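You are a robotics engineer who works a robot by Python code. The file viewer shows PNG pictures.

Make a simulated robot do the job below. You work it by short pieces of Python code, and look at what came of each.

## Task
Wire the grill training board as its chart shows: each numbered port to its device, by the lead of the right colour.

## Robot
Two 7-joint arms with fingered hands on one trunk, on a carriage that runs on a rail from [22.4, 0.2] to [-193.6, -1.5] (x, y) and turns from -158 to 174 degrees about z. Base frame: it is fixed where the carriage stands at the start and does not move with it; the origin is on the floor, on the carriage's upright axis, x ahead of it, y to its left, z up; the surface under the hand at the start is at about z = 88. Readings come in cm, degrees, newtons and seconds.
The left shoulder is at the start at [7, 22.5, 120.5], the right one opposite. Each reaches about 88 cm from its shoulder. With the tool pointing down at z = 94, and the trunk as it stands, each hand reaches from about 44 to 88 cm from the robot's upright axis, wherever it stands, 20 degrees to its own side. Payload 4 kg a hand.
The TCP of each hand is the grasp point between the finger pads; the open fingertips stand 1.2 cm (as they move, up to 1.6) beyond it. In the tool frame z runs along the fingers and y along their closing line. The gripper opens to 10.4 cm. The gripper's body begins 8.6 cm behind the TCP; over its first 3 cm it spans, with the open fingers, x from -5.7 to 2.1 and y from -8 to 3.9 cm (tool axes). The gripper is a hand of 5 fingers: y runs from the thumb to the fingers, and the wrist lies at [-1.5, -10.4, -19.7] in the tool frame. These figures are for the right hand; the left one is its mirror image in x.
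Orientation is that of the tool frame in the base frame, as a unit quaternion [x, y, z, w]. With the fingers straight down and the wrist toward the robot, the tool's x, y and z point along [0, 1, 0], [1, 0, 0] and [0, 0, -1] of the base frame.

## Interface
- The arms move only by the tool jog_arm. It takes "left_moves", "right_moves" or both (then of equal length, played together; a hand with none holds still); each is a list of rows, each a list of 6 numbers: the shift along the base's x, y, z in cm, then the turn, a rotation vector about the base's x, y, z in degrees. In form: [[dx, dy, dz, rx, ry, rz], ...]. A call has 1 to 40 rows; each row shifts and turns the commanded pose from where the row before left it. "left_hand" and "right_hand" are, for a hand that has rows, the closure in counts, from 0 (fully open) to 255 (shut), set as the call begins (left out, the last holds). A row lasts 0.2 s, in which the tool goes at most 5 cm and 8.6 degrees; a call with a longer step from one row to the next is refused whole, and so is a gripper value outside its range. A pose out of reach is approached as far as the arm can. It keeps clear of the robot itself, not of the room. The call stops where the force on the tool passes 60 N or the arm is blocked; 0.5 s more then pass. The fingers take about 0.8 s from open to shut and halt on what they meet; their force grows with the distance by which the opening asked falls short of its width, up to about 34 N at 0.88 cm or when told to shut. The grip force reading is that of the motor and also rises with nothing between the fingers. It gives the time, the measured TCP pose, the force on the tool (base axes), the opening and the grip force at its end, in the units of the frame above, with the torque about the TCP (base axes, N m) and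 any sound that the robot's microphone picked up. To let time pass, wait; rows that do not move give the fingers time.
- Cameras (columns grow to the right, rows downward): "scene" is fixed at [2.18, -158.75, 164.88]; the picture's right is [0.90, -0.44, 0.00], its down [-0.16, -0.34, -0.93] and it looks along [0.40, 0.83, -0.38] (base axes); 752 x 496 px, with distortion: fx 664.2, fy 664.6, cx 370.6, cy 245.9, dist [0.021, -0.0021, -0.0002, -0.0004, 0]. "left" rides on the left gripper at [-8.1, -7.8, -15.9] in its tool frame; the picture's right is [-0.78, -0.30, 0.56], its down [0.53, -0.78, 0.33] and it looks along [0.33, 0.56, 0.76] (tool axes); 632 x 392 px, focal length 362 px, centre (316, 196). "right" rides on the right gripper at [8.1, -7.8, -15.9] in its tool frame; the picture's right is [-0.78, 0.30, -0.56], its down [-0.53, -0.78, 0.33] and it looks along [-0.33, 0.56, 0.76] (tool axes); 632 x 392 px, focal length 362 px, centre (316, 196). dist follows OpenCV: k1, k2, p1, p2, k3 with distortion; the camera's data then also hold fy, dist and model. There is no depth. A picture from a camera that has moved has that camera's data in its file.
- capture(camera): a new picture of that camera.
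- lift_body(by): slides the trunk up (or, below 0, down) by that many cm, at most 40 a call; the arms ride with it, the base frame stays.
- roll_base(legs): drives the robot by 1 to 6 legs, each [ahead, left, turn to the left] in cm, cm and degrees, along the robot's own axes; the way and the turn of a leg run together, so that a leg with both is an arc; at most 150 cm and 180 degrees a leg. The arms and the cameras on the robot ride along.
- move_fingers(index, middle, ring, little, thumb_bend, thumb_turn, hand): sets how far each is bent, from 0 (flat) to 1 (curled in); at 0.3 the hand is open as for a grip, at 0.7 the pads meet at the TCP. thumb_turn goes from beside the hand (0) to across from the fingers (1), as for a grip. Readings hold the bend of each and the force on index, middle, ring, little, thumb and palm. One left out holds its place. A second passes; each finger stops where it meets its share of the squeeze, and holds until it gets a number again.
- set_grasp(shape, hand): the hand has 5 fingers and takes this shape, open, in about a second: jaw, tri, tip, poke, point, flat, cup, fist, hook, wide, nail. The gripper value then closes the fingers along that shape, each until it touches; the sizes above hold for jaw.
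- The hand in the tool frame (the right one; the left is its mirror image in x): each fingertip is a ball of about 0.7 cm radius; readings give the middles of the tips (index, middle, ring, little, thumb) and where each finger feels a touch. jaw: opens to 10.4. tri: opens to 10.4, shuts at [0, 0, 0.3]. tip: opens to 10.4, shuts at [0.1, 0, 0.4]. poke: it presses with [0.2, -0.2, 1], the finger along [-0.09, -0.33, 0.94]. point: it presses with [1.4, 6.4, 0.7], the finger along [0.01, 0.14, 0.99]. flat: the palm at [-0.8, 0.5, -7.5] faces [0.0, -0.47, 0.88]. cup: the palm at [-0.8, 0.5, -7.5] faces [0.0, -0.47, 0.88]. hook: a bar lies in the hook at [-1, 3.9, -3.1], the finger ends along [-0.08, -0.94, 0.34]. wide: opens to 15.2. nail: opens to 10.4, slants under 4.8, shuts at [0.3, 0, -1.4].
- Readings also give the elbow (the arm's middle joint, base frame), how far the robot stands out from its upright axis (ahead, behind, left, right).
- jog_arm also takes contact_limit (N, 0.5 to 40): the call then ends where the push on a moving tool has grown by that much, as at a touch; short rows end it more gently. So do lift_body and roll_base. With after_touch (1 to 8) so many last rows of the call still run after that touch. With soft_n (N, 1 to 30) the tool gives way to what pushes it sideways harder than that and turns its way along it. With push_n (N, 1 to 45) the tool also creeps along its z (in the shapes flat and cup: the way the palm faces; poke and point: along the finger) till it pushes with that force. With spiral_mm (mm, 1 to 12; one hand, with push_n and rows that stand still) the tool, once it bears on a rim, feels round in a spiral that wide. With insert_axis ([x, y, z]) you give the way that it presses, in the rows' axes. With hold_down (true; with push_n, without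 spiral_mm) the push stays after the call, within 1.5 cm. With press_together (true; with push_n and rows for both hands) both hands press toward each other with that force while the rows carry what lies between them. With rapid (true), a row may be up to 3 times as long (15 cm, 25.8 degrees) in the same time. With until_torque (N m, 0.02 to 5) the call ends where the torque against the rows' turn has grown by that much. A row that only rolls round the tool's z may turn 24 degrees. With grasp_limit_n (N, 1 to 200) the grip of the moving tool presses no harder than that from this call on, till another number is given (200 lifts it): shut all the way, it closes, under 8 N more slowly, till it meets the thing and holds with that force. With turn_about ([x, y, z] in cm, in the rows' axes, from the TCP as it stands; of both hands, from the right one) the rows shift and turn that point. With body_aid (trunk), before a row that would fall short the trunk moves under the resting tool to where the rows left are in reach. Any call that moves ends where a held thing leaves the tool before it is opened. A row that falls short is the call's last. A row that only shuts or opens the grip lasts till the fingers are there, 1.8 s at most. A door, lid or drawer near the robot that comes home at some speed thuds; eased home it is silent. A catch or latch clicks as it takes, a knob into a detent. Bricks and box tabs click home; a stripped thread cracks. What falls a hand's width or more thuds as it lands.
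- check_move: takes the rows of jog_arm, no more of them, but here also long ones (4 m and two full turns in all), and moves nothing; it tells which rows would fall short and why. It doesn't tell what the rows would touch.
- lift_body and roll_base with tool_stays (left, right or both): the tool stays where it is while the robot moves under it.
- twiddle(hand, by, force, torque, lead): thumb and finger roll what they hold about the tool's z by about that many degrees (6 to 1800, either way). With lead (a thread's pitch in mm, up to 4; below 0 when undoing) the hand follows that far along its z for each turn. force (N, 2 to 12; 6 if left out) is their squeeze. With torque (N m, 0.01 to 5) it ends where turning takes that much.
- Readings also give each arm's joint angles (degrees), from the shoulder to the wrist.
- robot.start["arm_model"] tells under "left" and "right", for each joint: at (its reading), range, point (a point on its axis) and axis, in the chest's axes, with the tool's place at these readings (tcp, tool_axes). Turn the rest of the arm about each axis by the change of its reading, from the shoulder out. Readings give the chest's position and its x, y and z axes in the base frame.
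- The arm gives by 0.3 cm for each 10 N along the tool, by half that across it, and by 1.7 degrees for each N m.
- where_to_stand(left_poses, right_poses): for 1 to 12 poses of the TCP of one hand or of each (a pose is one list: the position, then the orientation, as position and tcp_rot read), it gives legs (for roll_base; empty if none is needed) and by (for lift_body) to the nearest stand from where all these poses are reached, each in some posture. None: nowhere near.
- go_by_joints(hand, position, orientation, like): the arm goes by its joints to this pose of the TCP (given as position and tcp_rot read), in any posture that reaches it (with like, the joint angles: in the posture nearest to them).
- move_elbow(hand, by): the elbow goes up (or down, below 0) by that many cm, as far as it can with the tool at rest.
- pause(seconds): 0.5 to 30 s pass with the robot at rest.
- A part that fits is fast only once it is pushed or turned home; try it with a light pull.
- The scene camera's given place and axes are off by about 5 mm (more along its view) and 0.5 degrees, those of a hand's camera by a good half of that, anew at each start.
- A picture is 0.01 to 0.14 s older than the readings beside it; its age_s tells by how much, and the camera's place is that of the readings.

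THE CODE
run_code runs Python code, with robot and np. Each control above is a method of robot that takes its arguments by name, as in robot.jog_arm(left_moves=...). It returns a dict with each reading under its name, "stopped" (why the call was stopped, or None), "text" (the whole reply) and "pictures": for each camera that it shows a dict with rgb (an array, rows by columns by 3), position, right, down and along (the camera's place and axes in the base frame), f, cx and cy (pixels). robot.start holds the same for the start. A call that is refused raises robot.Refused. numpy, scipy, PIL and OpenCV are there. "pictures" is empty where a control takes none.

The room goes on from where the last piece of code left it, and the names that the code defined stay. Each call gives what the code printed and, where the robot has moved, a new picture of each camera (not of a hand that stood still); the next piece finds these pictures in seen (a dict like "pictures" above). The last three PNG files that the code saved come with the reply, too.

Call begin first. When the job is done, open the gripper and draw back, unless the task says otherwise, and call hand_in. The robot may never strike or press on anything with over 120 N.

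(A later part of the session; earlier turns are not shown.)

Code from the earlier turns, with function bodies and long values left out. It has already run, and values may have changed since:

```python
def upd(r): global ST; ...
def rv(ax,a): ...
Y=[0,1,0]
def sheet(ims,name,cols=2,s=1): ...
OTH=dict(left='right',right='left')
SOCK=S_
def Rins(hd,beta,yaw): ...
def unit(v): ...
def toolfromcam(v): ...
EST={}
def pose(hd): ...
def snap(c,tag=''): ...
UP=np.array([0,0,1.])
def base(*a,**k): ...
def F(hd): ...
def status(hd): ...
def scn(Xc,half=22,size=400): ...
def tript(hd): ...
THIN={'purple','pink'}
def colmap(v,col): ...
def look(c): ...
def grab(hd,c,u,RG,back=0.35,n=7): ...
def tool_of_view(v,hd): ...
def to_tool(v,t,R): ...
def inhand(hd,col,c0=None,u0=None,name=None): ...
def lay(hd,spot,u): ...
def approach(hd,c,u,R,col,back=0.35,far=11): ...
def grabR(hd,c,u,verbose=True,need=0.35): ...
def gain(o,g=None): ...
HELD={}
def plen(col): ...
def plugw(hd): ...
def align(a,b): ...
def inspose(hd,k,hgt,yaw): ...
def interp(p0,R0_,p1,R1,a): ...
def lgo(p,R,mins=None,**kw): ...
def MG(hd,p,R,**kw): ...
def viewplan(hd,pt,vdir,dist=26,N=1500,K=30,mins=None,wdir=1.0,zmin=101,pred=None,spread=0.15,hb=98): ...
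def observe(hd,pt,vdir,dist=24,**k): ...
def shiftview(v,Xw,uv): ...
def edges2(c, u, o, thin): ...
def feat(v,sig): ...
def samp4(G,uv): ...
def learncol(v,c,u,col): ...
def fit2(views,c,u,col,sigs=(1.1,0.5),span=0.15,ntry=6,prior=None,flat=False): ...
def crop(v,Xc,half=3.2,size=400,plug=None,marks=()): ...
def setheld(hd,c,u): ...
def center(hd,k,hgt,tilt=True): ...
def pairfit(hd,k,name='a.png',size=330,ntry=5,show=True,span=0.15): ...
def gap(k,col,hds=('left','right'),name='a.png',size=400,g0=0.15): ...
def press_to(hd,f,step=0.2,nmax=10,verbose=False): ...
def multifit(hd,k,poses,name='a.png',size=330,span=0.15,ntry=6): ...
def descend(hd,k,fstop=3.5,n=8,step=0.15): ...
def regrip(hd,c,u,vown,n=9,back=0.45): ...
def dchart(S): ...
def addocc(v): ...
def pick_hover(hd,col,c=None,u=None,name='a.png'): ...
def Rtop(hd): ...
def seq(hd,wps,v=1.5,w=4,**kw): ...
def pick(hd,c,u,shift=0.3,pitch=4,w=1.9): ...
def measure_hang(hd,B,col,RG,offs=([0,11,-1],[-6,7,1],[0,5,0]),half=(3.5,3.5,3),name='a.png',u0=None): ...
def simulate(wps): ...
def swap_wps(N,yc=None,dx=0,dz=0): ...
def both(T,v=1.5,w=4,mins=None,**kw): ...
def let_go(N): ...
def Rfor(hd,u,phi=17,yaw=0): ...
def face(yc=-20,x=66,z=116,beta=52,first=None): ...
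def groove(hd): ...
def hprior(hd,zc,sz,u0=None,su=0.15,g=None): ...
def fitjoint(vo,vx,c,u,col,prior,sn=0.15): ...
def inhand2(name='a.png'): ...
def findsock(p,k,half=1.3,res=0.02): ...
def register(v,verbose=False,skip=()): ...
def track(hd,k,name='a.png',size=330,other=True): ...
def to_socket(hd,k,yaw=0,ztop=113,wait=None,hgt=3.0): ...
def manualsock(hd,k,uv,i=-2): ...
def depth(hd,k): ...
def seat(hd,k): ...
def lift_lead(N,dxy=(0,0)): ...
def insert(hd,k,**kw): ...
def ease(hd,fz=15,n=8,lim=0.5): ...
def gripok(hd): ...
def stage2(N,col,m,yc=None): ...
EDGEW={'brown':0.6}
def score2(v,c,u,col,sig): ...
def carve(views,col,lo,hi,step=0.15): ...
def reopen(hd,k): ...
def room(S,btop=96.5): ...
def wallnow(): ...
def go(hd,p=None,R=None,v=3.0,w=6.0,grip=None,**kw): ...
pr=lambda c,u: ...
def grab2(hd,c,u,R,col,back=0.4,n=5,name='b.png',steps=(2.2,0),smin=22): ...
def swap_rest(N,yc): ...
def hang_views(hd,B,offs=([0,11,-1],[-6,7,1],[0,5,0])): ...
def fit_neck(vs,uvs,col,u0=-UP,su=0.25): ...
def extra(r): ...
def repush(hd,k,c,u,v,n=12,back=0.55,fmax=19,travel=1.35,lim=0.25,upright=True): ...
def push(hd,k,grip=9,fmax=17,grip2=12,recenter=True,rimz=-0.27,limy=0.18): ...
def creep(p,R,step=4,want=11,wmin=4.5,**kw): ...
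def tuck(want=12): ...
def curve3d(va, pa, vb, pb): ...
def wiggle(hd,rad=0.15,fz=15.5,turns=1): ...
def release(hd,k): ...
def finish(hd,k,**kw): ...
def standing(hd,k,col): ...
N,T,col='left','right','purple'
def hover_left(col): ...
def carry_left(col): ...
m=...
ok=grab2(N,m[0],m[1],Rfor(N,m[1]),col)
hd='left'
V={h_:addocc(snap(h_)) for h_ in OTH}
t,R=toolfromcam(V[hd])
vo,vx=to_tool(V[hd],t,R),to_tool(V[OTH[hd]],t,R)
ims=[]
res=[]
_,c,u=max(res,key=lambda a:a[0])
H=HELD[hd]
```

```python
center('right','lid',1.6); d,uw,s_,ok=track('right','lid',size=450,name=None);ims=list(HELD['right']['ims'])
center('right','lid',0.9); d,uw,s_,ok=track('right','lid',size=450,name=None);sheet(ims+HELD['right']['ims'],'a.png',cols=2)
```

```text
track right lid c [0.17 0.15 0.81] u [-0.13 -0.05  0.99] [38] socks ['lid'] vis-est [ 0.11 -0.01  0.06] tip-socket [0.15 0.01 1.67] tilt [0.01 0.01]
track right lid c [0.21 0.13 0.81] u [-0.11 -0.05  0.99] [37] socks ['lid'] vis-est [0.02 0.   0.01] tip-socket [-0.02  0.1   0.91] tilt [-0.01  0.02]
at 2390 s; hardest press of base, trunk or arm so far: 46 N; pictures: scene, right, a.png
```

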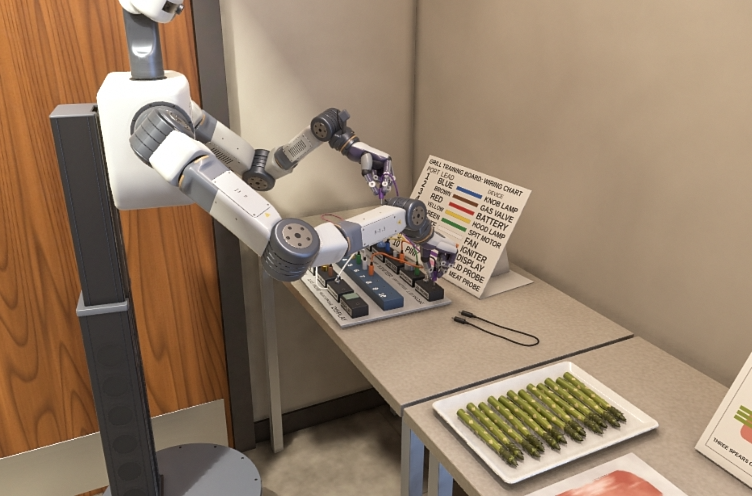

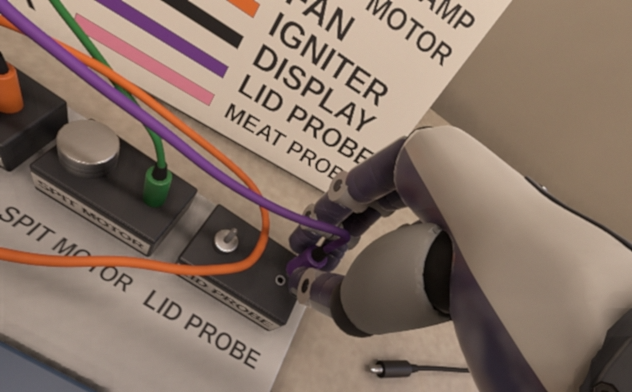

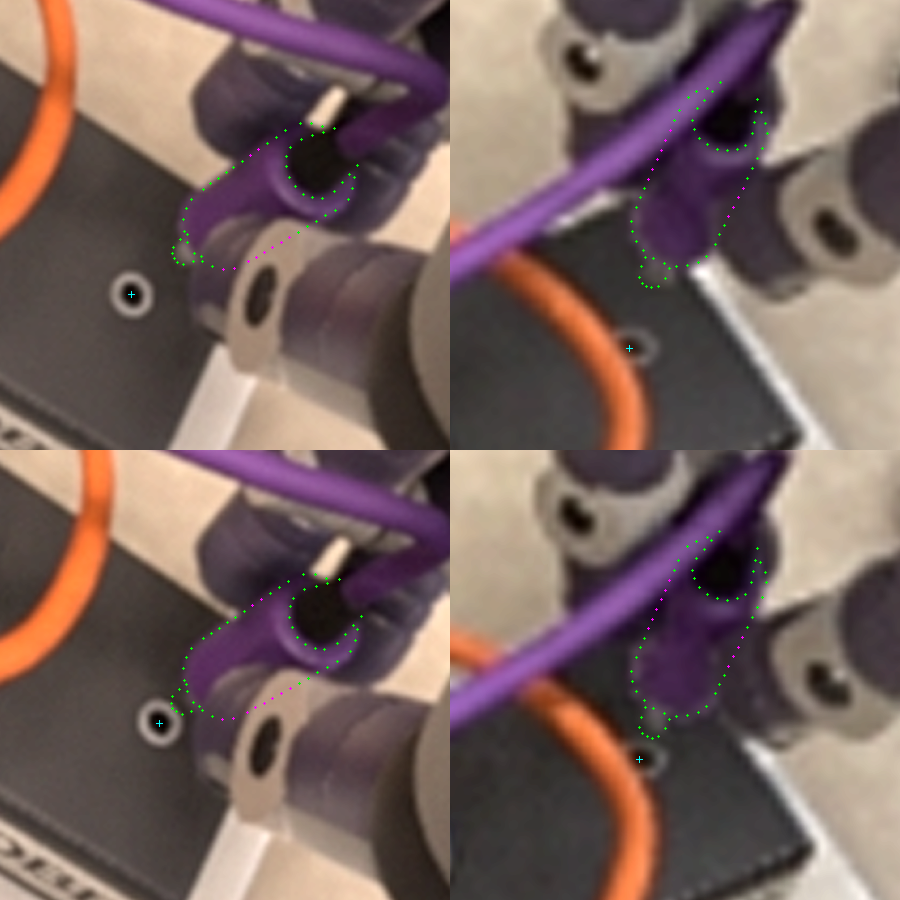

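```python
H=HELD['right'];H['c']=np.array([0.17,0.15,0.81]);H['u']=unit([-0.13,-0.055,0.99]);print(plen('purple'))
res=push('right','lid',rimz=-0.22)
vs=[look('left'),look('right')];c,u=plugw('right')
sheet([crop(v,SOCK['lid']+UP*1.2,2.8,450,marks=[SOCK['lid']]) for v in vs]+[scn(SOCK['lid']+UP*1.2,3,450)],'a.png',cols=3)
```

```text
2.7
push right lid snap 0.08:-0.1(-0.3,-0.2) -0.07:0.4(0.4,0.0) -0.22:1.5(0.2,0.2) -0.32:1.2(0.5,-0.4) -0.47:2.7(0.4,-0.2) -0.62:3.3(0.8,-0.5) -0.77:3.4(0.8,-0.9) -0.92:4.3(0.6,-1.0) -1.07:5.6(0.7,-0.5) -1.22:7.0(-0.1,-0.9) -1.37:7.2(0.6,-0.7) -1.52:9.2(-0.2,-0.3) -1.62:9.1(-1.0,-0.6) -1.72:9.7(-0.3,-0.1) -1.82:11.3(-0.1,0.0) -1.92:11.8(-1.4,0.6) -2.02:10.7(-1.5,0.0) lat [-0.05 -0.07]
right p [ 81.62 -31.5   93.88] F [-1.47  0.03 10.66] w 0.14 gf 11.3 ff [9.2, 4.5, 0.0, 0.0, 13.0, 0.0] tips [1.05, 0.83, 0.4] [0.02, -0.9, 0.3] touch [[0.61, 0.5, 0.34], [-0.48, 0.36, 0.67], -, -, [0.06, -0.37, 0.35]] ['heard: snap']
at 2405 s; hardest press of base, trunk or arm so far: 46 N; pictures: scene, right, a.png
```

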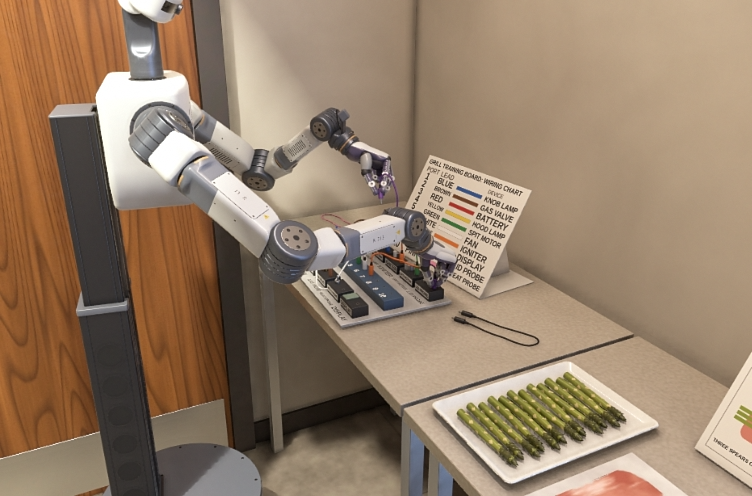

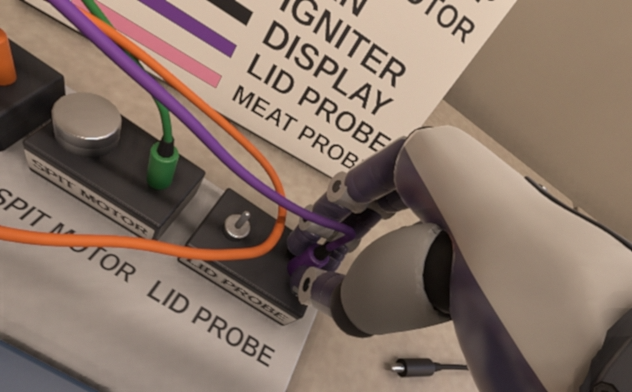

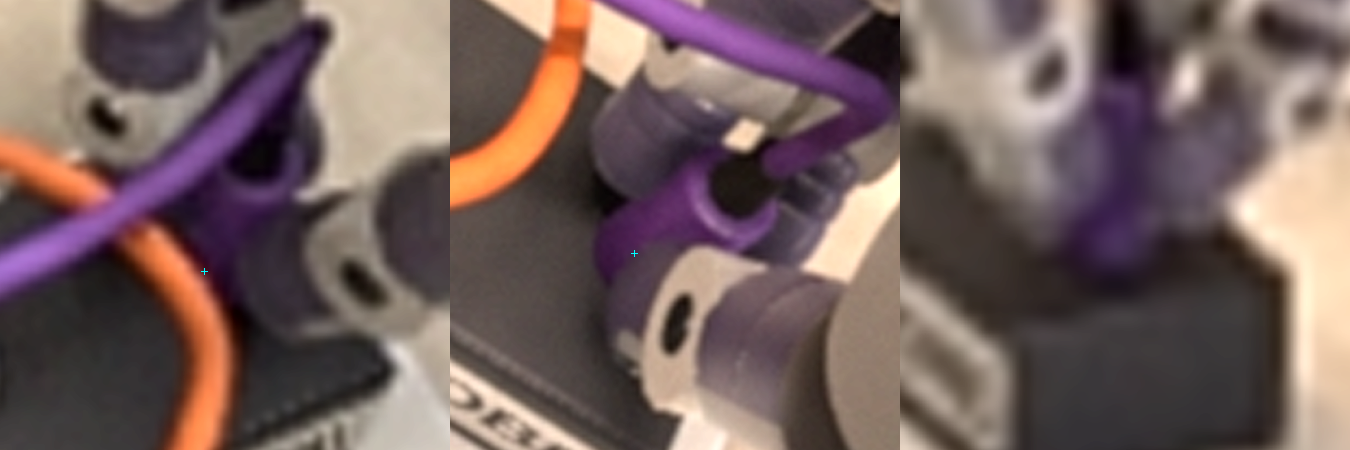

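```python
g,ims=seat('right','lid'); sheet(ims,'b.png',cols=2)
t,R=pose('right'); print(MG('right',t+[-1,-4,5],R,mins=dict(board=-3),contact_limit=3,v=1),MG('right',[73,-43,110],Rins('right',35,10),contact_limit=3))
print(base(11,-16,None,order='xh'),wallnow())
print(to_socket('left','p9',yaw=0,wait=[-2,-18,108],ztop=111),wallnow())
print(track('left','p9',size=450))
```

```text
seated at [-0.16  0.79 12.86] []
right p [ 81.22 -33.98  99.22] F [ 0.3  0.6 -0.7] w 2.76 gf 0.1 ff [0.1, 0.0, 0.0, 0.1, 0.0, 0.0] tips [0.89, 2.06, 0.39] [-0.02, -2.17, 0.27] touch None []
sounds []
gap lid 0.04 per view [ 0.28 -0.02] [40. 45.]
True True
True 10.0
True 17.2
track left p9 c [ 0.14 -0.46  0.78] u [ 0.15 -0.08  0.99] [26] socks ['p9', 'p10'] vis-est [-0.03  0.01 -0.01] tip-socket [-0.12 -0.16  2.93] tilt [-0.05 -0.05]
(array([-0.12, -0.16,  2.93]), array([-0.05, -0.05, -1.  ]), 26, True)
at 2436 s; hardest press of base, trunk or arm so far: 46 N; pictures: scene, right, left, b.png, a.png
```

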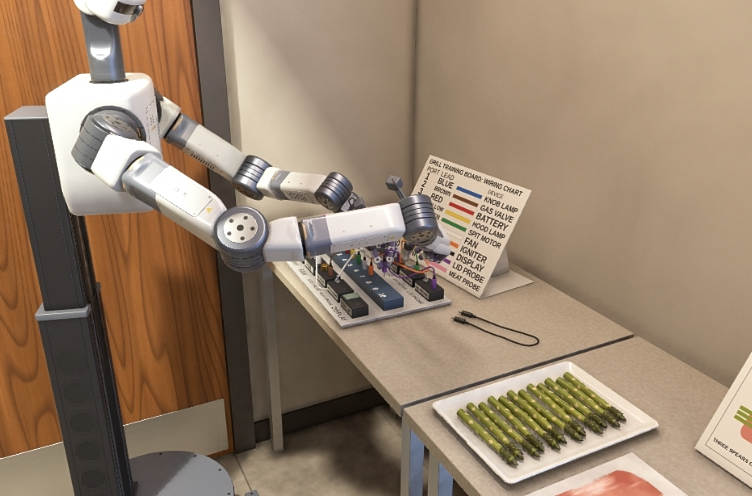

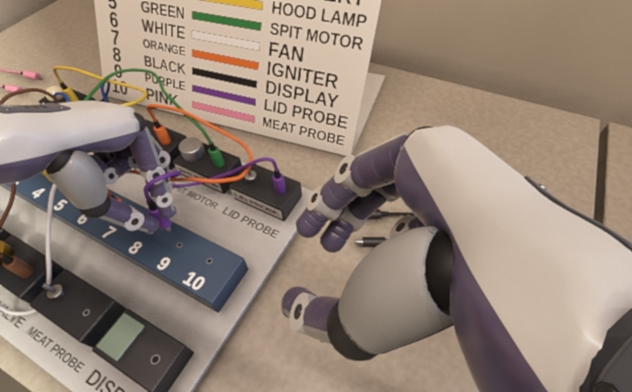

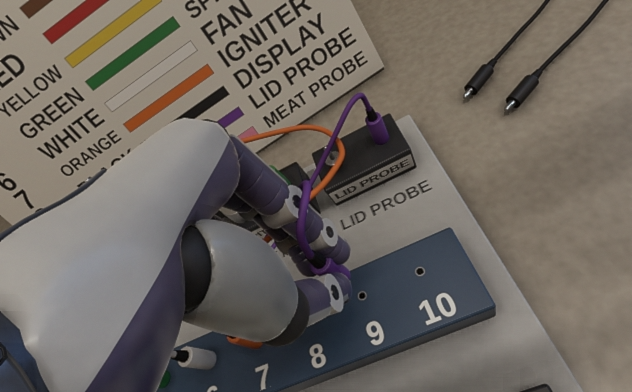

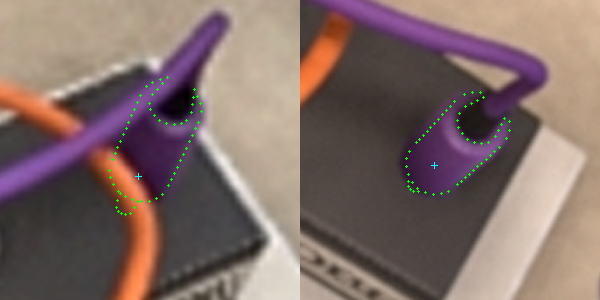

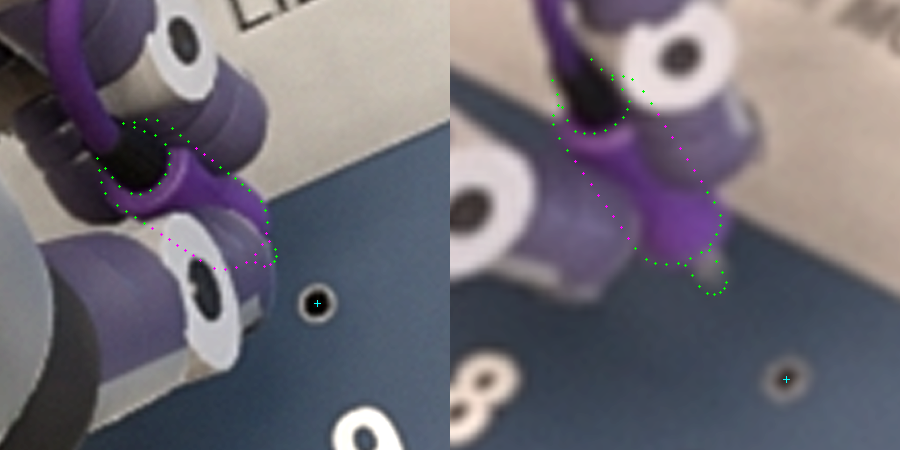

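```python
def track2(hd,k,size=450,name='a.png'):
    H=HELD[hd];col=H['col'];vo,vx=look(hd),look(OTH[hd]);t,R=toolfromcam(vo)
    if k in vo['socks'] or vo['nreg']>=3: EST[hd]=[t,R,0.0008]
    else: vo=addocc(snap(hd));t,R=toolfromcam(vo)
    vt,vxt=to_tool(vo,t,R),to_tool(vx,t,R);pr=hprior(hd,H['zc'],0.08,H['u0'],0.1)
    c,u,s_,vx2,n=fitjoint(vt,vxt,H['c'],H['u'],col,pr,sn=0.06);H['c'],H['u']=c,u
    cw,uw=plugw(hd);d=cw+uw*plen(col)-SOCK[k]
    print('track2',hd,k,'c',c,'u',u,s_,'shift',n,vo.get('socks'),vx.get('socks'),'tip-socket',d,'tilt',uw[:2])
    sheet([crop(v,cw+uw*1.5,2.6,size,plug=(cw,uw,col in THIN),marks=[SOCK[k]]) for v in(vo,vx)],name,cols=2)
    return d,uw,s_,k in vo.get('socks',[])
H=HELD['left'];H['c']=np.array([0.16,-0.45,0.77]);H['u']=unit([0.17,-0.055,0.98])
center('left','p9',1.3);track2('left','p9')
```

```text
track2 left p9 c [ 0.12 -0.44  0.82] u [ 0.1  -0.09  0.99] [24, 36] shift [-0.01 -0.  ] ['p9', 'p10'] ['p9', 'p10', 'meat', 'disp'] tip-socket [-0.06 -0.21  1.27] tilt [-0.03 -0.07]
at 2437 s; hardest press of base, trunk or arm so far: 46 N; pictures: scene, left, a.png
```

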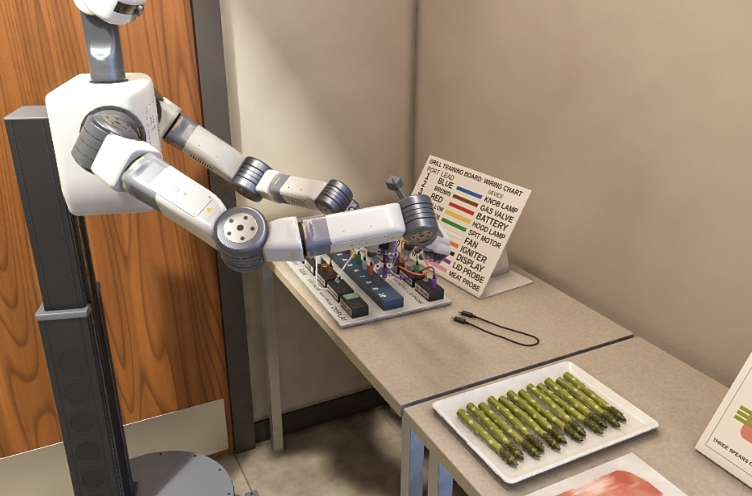

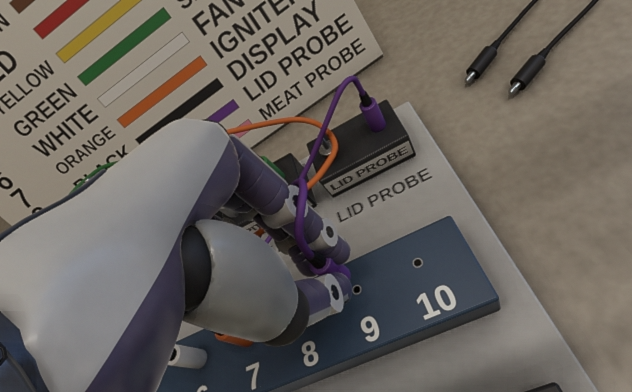

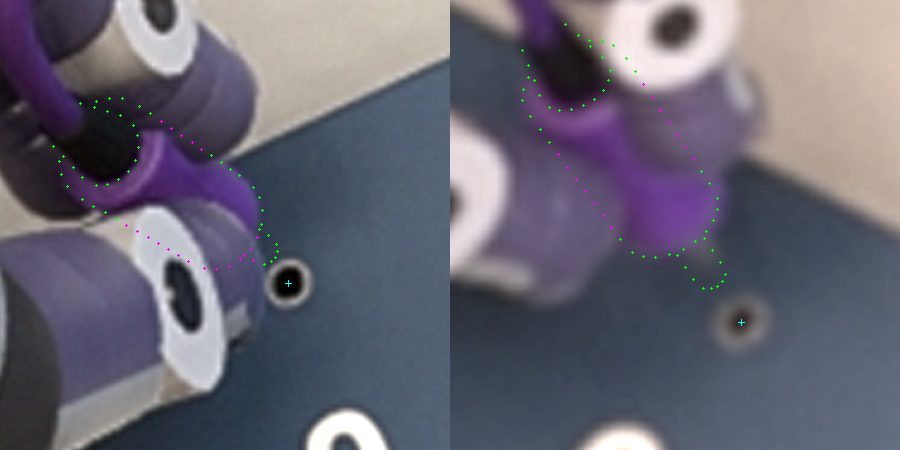

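```python
H['c']=np.array([0.15,-0.44,0.77]);H['u']=unit([0.15,-0.06,0.99])
center('left','p9',0.35)
vs=[look('left'),look('right')];c,u=plugw('left')
sheet([crop(v,SOCK['p9']+UP*0.8,1.8,450,marks=[SOCK['p9'],c+u*2.7]) for v in vs]+[scn(SOCK['p9']+UP*1.2,3,450)],'a.png',cols=3)
```

```text
at 2438 s; hardest press of base, trunk or arm so far: 46 N; pictures: scene, left, a.png
```

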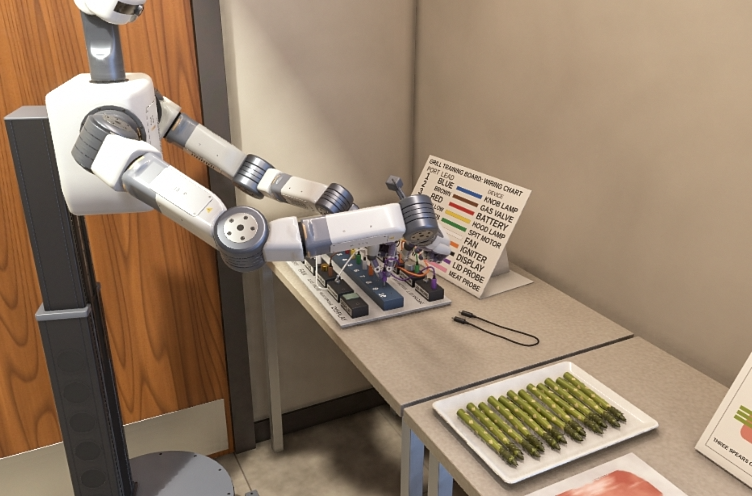

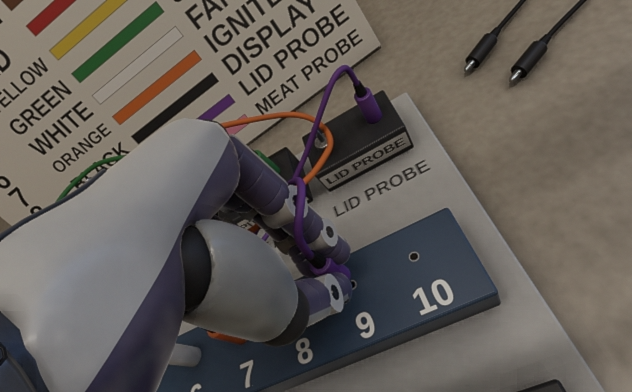

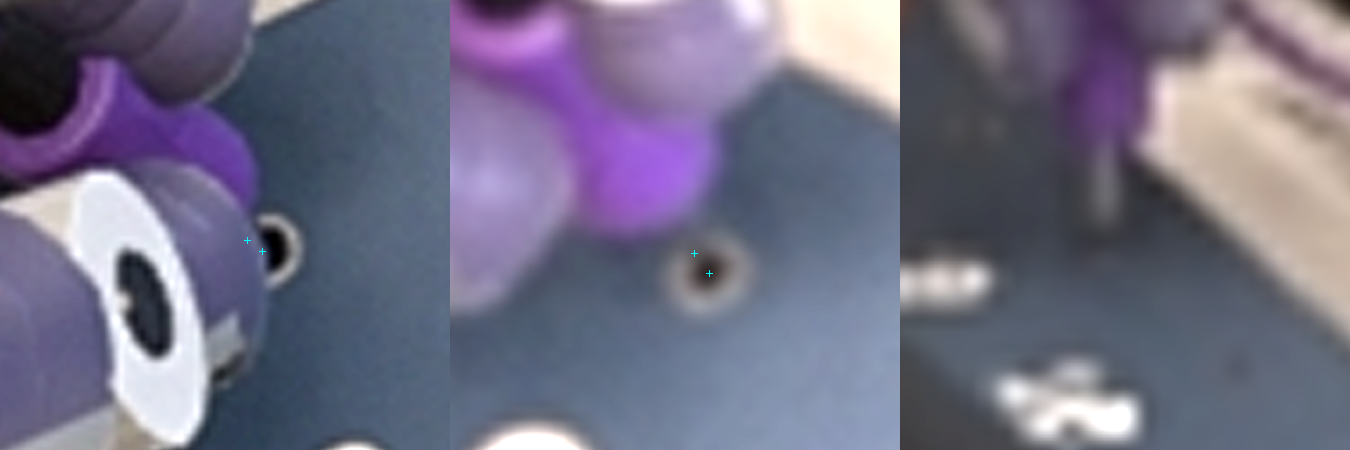

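```python
print(finish('left','p9',rimz=-0.22,recenter=False))
```

```text
push left p9 snap 0.21:0.2(0.1,0.1) 0.06:-0.1(0.2,-0.1) -0.09:-0.1(0.2,-0.1) -0.24:-0.1(-0.1,0.3) -0.39:0.7(0.3,0.2) -0.54:2.5(0.1,0.1) -0.69:3.0(0.7,1.4) -0.84:3.4(0.5,0.4) -0.99:4.0(0.8,0.7) -1.14:6.3(0.2,1.5) -1.29:7.7(-0.5,1.5) -1.44:8.7(0.3,3.8) -1.54:11.0(0.2,4.6) -1.64:12.4(-0.0,5.0) -1.74:14.3(0.6,5.0) -1.80:14.0(0.6,5.5) -1.86:14.4(0.9,5.5) -1.92:14.7(0.5,5.7) -1.98:16.7(-0.3,6.2) -2.04:14.5(-1.1,5.3) -2.10:16.6(-0.9,6.0) -2.16:15.2(-0.1,4.7) -2.22:14.9(-0.5,4.4) -2.28:10.8(0.2,3.4) lat [-0.01  0.09]
left p [ 71.31 -25.07  94.03] F [ 0.21  3.38 10.81] w 0.0 gf 12.2 ff [8.1, 16.3, 0.1, 0.0, 13.9, 0.0] tips [-1.01, -0.12, 0.31] [-0.15, -1.46, 0.27] touch [[-0.79, 0.08, 0.11], [0.21, 0.24, 0.96], -, -, [-0.2, -0.98, 0.39]] ['heard: snap']
seated at [-0.14  4.25 12.69] []
left p [ 70.79 -22.56  99.56] F [ 0.2 -0.5 -0.3] w 2.77 gf 0.2 ff [0.0, 0.0, 0.0, 0.0, 0.0, 0.0] tips [-0.91, 1.95, 0.44] [-0.01, -2.1, 0.34] touch None []
sounds []
gap p9 0.04 per view [ 0.24 -0.02] [43. 44.]
snap
at 2467 s; hardest press of base, trunk or arm so far: 46 N; pictures: scene, left, b.png
```

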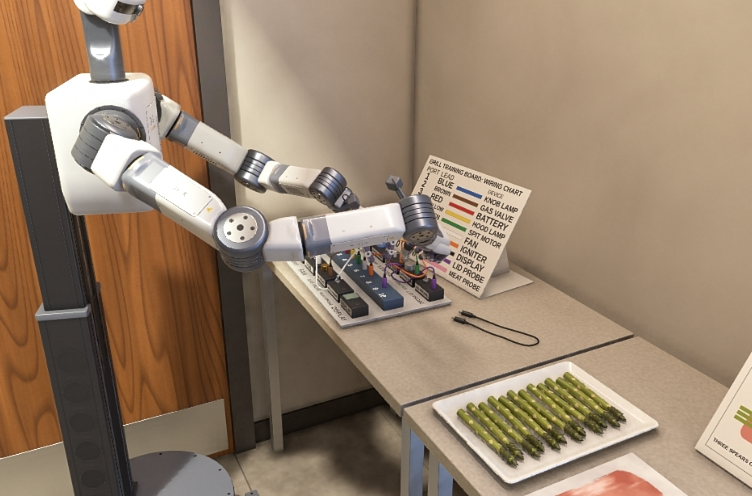

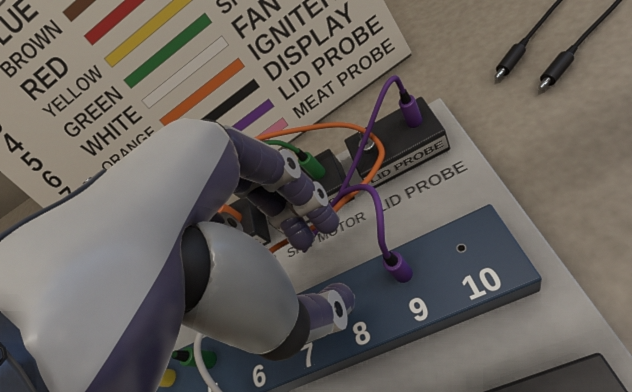

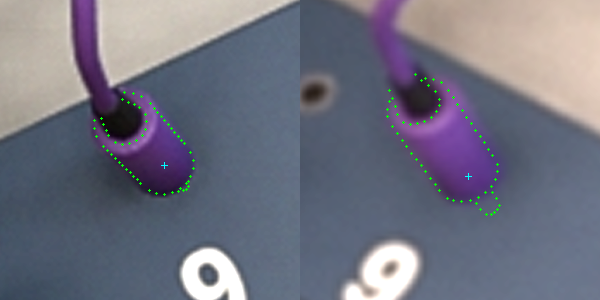

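```python
t,R=pose('left'); print(MG('left',t+[-1,0,5],R,mins=dict(board=-3),contact_limit=3,v=1),MG('left',t+[-1,2,15],R,contact_limit=3),F('left'))
print(MG('right',[62,-46,118],Rins('right',20,0)))
print(creep([72,-4,116],Rins('left',5,0),want=16,step=6))
print(base(5,-22,132,order='xhz'),wallnow());tuck(16)
N,T,col='left','right','pink'
m=hover_left(col)
```

```text
True True [-0.7 -0.4  0.7]
True
creep wall [14.9, 14.0, 10.1] [52.1, 19.4, -35.6, 105.8, 20.9, -109.7, 54.3]
True
True 10.9
creep wall [15.7, 14.6, 14.5, 12.4, 10.2, 8.4] [45.8, 25.1, 10.7, 91.7, 5.7, -104.9, 9.9]
creep wall [8.0, 7.8, 7.8, 7.6, 7.7] [30.7, 22.0, 14.0, 76.3, 6.2, -75.1, 9.2]
(array([82.89, 22.11, 88.5 ]), array([ 0.13, -0.99,  0.  ]), [32])
at 2510 s; hardest press of base, trunk or arm so far: 46 N; pictures: scene, right, left, a.png
```

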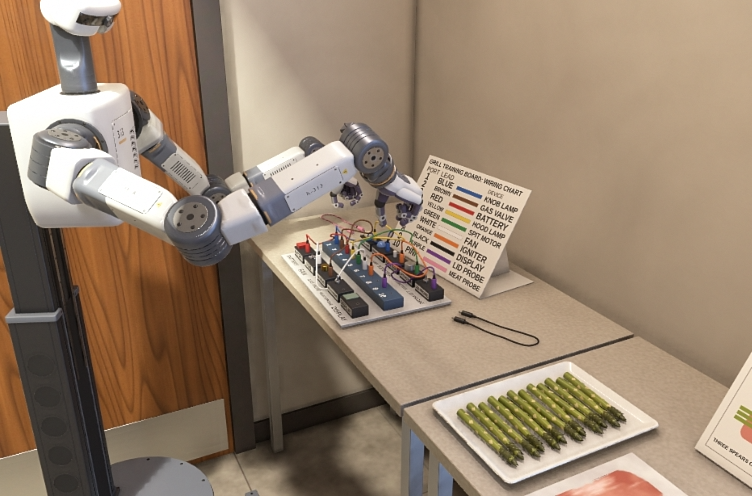

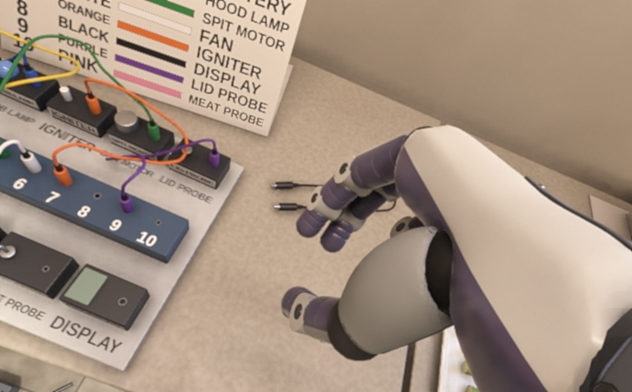

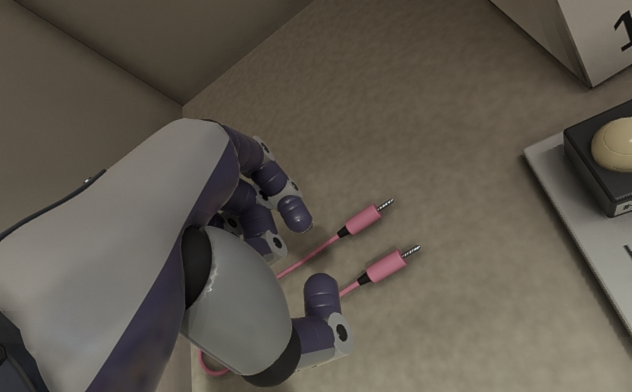

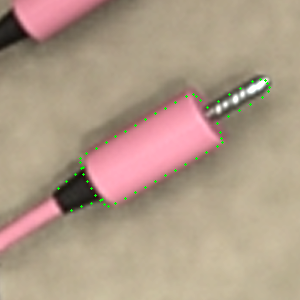

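```python
ok=pick(N,m[0],m[1]);print(ok,wallnow())
if ok:
    ok=base(None,None,141,stay=None,mins=dict(table=-3,board=-1))
    t,R=pose(N);Ra=rv(Y,-20)*Rins(N,10,10)
    ok=ok and creep([82,19,110],interp(t,R,t,Ra,0.4)[1],want=16,step=5)
    ok=ok and creep([81,15,122],interp(t,R,t,Ra,0.8)[1],want=16,step=5)
    ok=ok and creep([80,11,134],Ra,want=16,step=5)
    status(N)
    if ok: m=carry_left(col)
```

```text
STOPPED: stopped in row 10 (left hand): the force on the tool changed by as much as was asked; the commanded pose now lies on the row's line, as far along as the tool got
nail tips z [88.7  88.72]
left p [82.68 22.49 88.45] F [-0.22  0.14  0.16] w 0.74 gf 5.5 ff [4.5, 0.0, 0.0, 0.1, 4.6, 0.0] tips [-0.24, 0.95, -1.38] [-0.25, -1.29, -1.6] touch [[-0.3, 0.51, -1.24], -, -, -, [-0.26, -0.66, -1.46]] []
True 8.3
creep wall [8.1, 7.8, 7.7] [27.2, 21.2, 13.8, 87.5, 11.6, -72.2, 6.5]
creep wall [7.8, 7.9, 8.1] [33.8, 22.5, 12.5, 98.3, 18.0, -82.1, 4.6]
creep wall [8.7, 9.2, 10.0] [48.2, 23.1, 7.5, 100.7, 19.2, -94.1, 6.9]
left p [ 79.98  11.07 133.97] F [ 0.2 -0.2  0.3] w 0.75 gf 4.5 ff [3.9, 0.1, 0.1, 0.1, 4.1, 0.0] tips [-0.24, 0.95, -1.38] [-0.27, -1.3, -1.56] touch [[-0.44, 0.44, -1.28], -, -, -, [-0.29, -0.73, -1.46]] []
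creep wall [11.1, 12.1, 13.5] [66.0, 20.6, -0.2, 96.5, 16.2, -105.4, 11.3]
creep wall [15.9, 15.2] [76.7, 19.4, -13.0, 95.8, 19.7, -111.5, 23.8]
creep wall [14.0, 16.7, 17.9] [76.2, 13.0, -22.4, 101.8, 22.3, -108.1, 49.8]
creep wall [17.9, 17.8, 18.0] [78.7, 12.4, -41.3, 101.8, 24.5, -93.7, 80.8]
True 16.2
hang pink coarse 1.92 -> [ 65.55 -19.57 111.92] [-0.03 -0.01 -1.  ] [43, 39, 44] from upper [  1.59   4.12 -37.53]
at 2592 s; hardest press of base, trunk or arm so far: 46 N; pictures: scene, right, left, a.png
```

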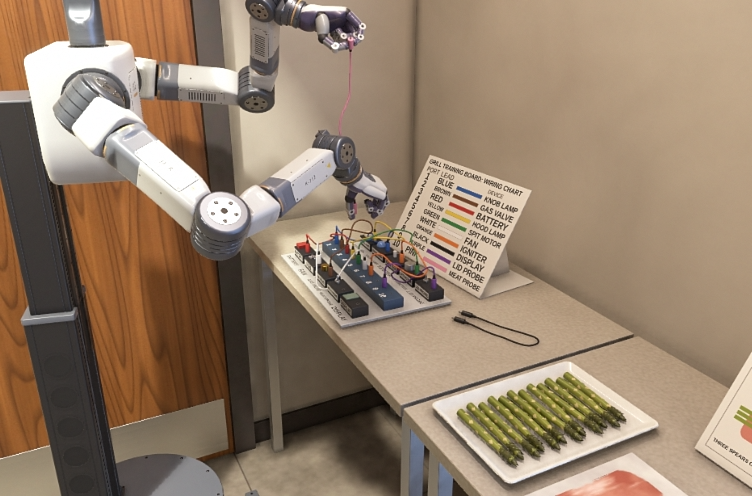

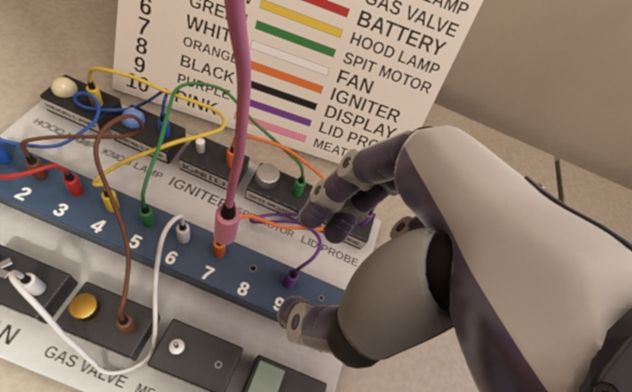

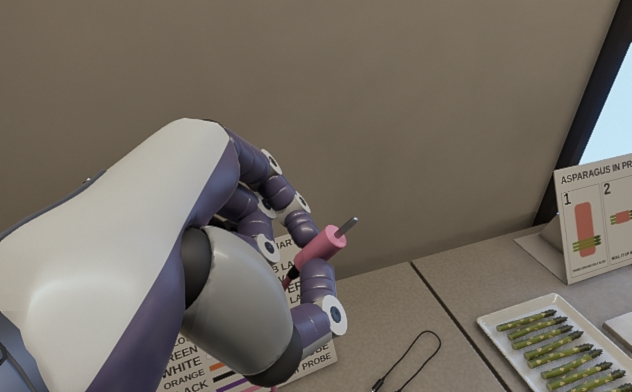

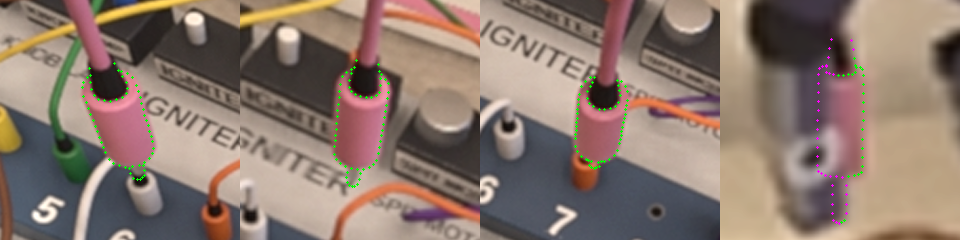

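```python
ok=grab2(T,m[0]-UP*0.08,m[1],Rfor(T,m[1]),col);print(ok)
if ok:
    tuck(22);a=swap_rest(N,-30)
    if a is not None:
        upd(robot.pause(seconds=5));m=measure_hang(N,a[0]+[1.5,0,-0.5],col,Rins(N,20,0),u0=a[1],half=(4.5,3.5,3))
```

```text
pre-close offset [-0.07 -0.07 -0.03] [48]
right p [ 65.57 -19.95 112.57] F [-0.08 -0.16  0.13] w 0.22 gf 5.0 ff [3.8, 1.7, 0.1, 0.0, 5.2, 0.1] tips [0.94, 0.92, 0.53] [0.11, -1.13, 0.32] touch [[0.56, 0.47, 0.45], [-0.43, 0.42, 0.65], -, -, [0.07, -0.68, 0.29]] []
   mid [-0.88, 0.7, 0.42]
True
wall 9.4
wall 14.8
wall 18.9
right p [ 64.49 -28.07 143.06] F [ 0.4  0.8 -0.3] w 0.27 gf 3.2 ff [3.1, 1.4, 0.0, 0.0, 3.4, 0.0] tips [0.91, 0.79, 0.36] [0.11, -1.13, 0.32] touch [[0.62, 0.4, 0.43], [-0.38, 0.36, 0.77], -, -, [0.1, -0.52, 0.31]] []
left p [ 62.02 -24.86 113.45] F [0.4 0.1 0.2] w 0.63 gf 5.1 ff [5.6, 0.1, 0.1, 0.0, 5.5, 0.0] tips [-0.41, 0.88, -1.28] [-0.15, -1.27, -1.59] touch [[-0.38, 0.6, -1.36], -, -, -, [-0.19, -0.69, -1.37]] []
right p [ 67.49 -37.11 143.01] F [-0.03  0.09 -0.23] w 0.27 gf 3.1 ff [3.1, 1.3, 0.1, 0.1, 3.4, 0.0] tips [0.91, 0.79, 0.36] [0.11, -1.13, 0.32] touch [[0.64, 0.37, 0.35], [-0.41, 0.43, 0.67], -, -, [0.12, -0.54, 0.33]] []
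hang pink coarse 1.84 -> [ 65.07 -32.01 111.3 ] [-0.13  0.1  -0.99] [45, 44, 41] from upper [ -2.42   5.1  -31.7 ]
at 2642 s; hardest press of base, trunk or arm so far: 46 N; pictures: scene, right, left, b.png, a.png
```

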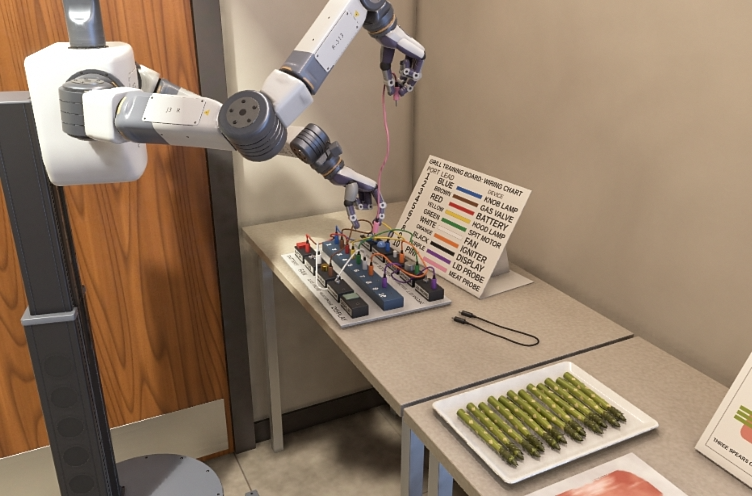

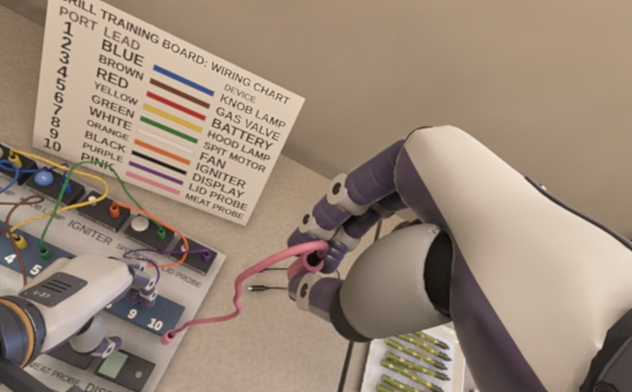

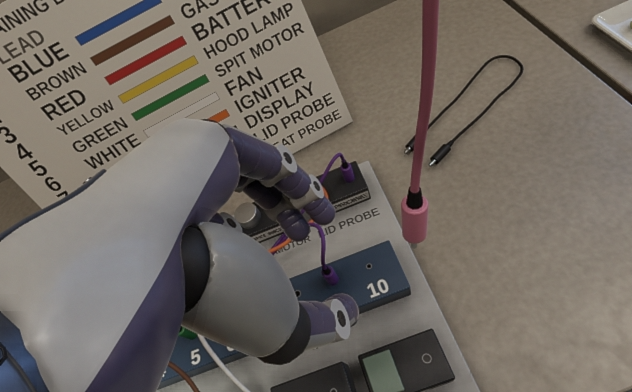

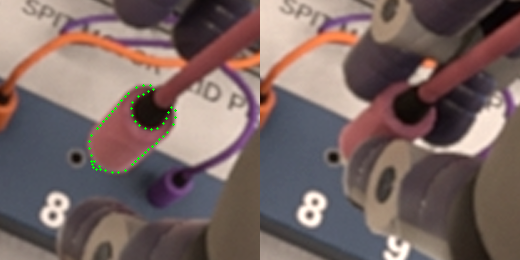

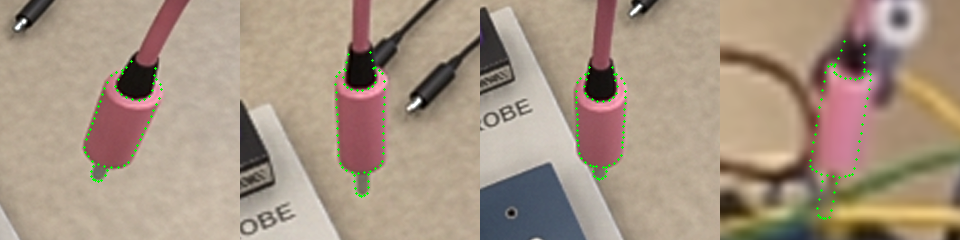

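```python
EDGEW['pink']=0.3
ok=grab2(N,m[0],m[1],Rfor(N,m[1]),col)
if ok:
    print(face(yc=-28)); print(inhand2()); status('left'); status('right'); print(wallnow())
```

```text
pre-close offset [ 0.05 -0.03  0.02] [43]
left p [ 65.25 -32.   112.02] F [ 0.02  0.04 -0.02] w 0.32 gf 5.2 ff [3.2, 1.3, 0.1, 0.1, 4.1, 0.1] tips [-0.93, 0.78, 0.54] [0.24, -1.13, 0.27] touch [[-0.55, 0.48, 0.42], [0.48, 0.43, 0.6], -, -, [0.05, -0.52, 0.28]] []
   mid [0.88, 0.77, 0.43]
True
in hand left [0.06 0.01 0.72] [ 0.2  -0.04  0.98] [30, 34] shift [ 0.13 -0.02] groove [-0.03 -0.01]
in hand right [ 0.17 -0.03  0.89] [-0.2   0.01  0.98] [32, 37] shift [ 0.11 -0.06] groove [ 0.01 -0.  ]
{'left': [30, 34], 'right': [32, 37]}
left p [ 66.03 -20.02 116.02] F [0.47 0.05 0.17] w 0.31 gf 3.5 ff [3.0, 1.1, 0.0, 0.0, 3.5, 0.1] tips [-0.93, 0.78, 0.54] [0.04, -1.21, 0.3] touch [[-0.6, 0.42, 0.36], [0.45, 0.46, 0.55], -, -, [0.02, -0.65, 0.31]] []
right p [ 66.05 -35.96 116.02] F [-0.55 -0.1  -0.22] w 0.27 gf 3.0 ff [3.2, 1.2, 0.0, 0.1, 3.5, 0.0] tips [0.93, 0.65, 0.37] [0.11, -1.13, 0.32] touch [[0.59, 0.4, 0.38], [-0.49, 0.42, 0.48], -, -, [0.07, -0.66, 0.3]] []
5.5
at 2655 s; hardest press of base, trunk or arm so far: 46 N; pictures: scene, right, left, b.png, a.png
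```

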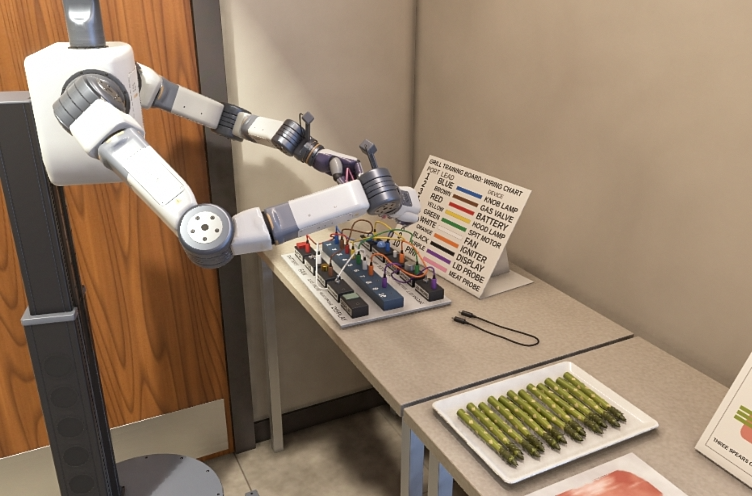

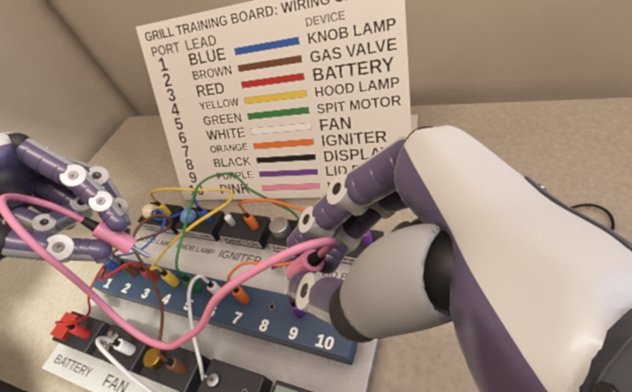

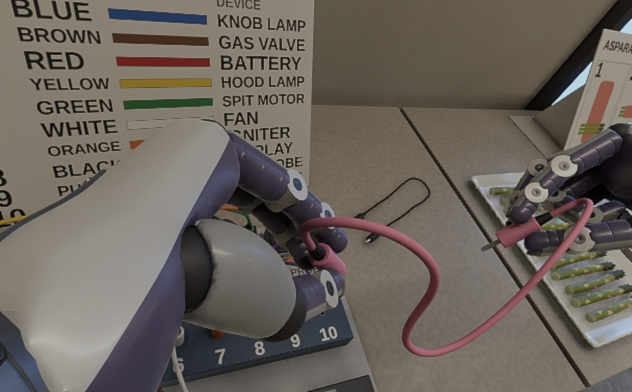

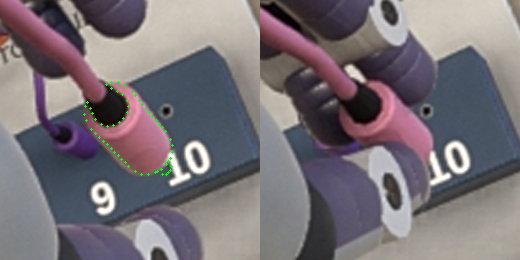

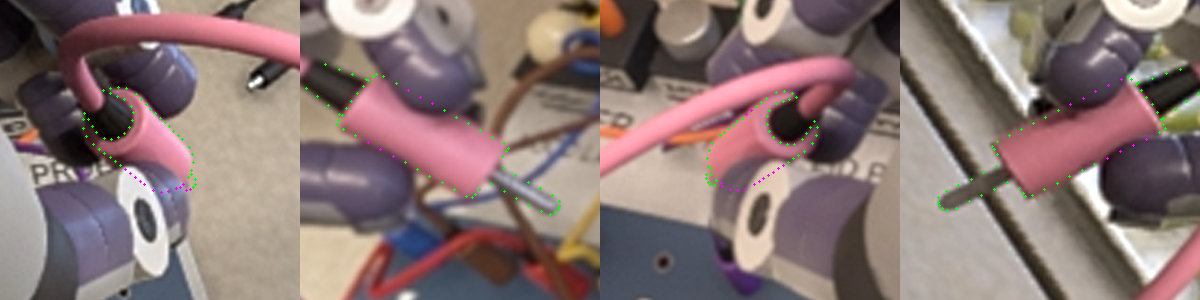

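```python
tuck(18);print(wallnow())
print(base(10,-14,135,order='zxh'),wallnow())
print(to_socket('right','p10',yaw=0,wait=[-5,15,110],ztop=109),wallnow())
print(track('right','p10',size=450))
```

```text
14.9
True 15.4
True 8.0
track right p10 c [ 0.15 -0.02  0.9 ] u [-0.16  0.02  0.99] [36] socks ['p8', 'p10'] vis-est [-0.04 -0.02 -0.11] tip-socket [0.   0.   2.89] tilt [0.01 0.04]
(array([0.  , 0.  , 2.89]), array([ 0.01,  0.04, -1.  ]), 36, True)
at 2669 s; hardest press of base, trunk or arm so far: 46 N; pictures: scene, right, left, a.png
```

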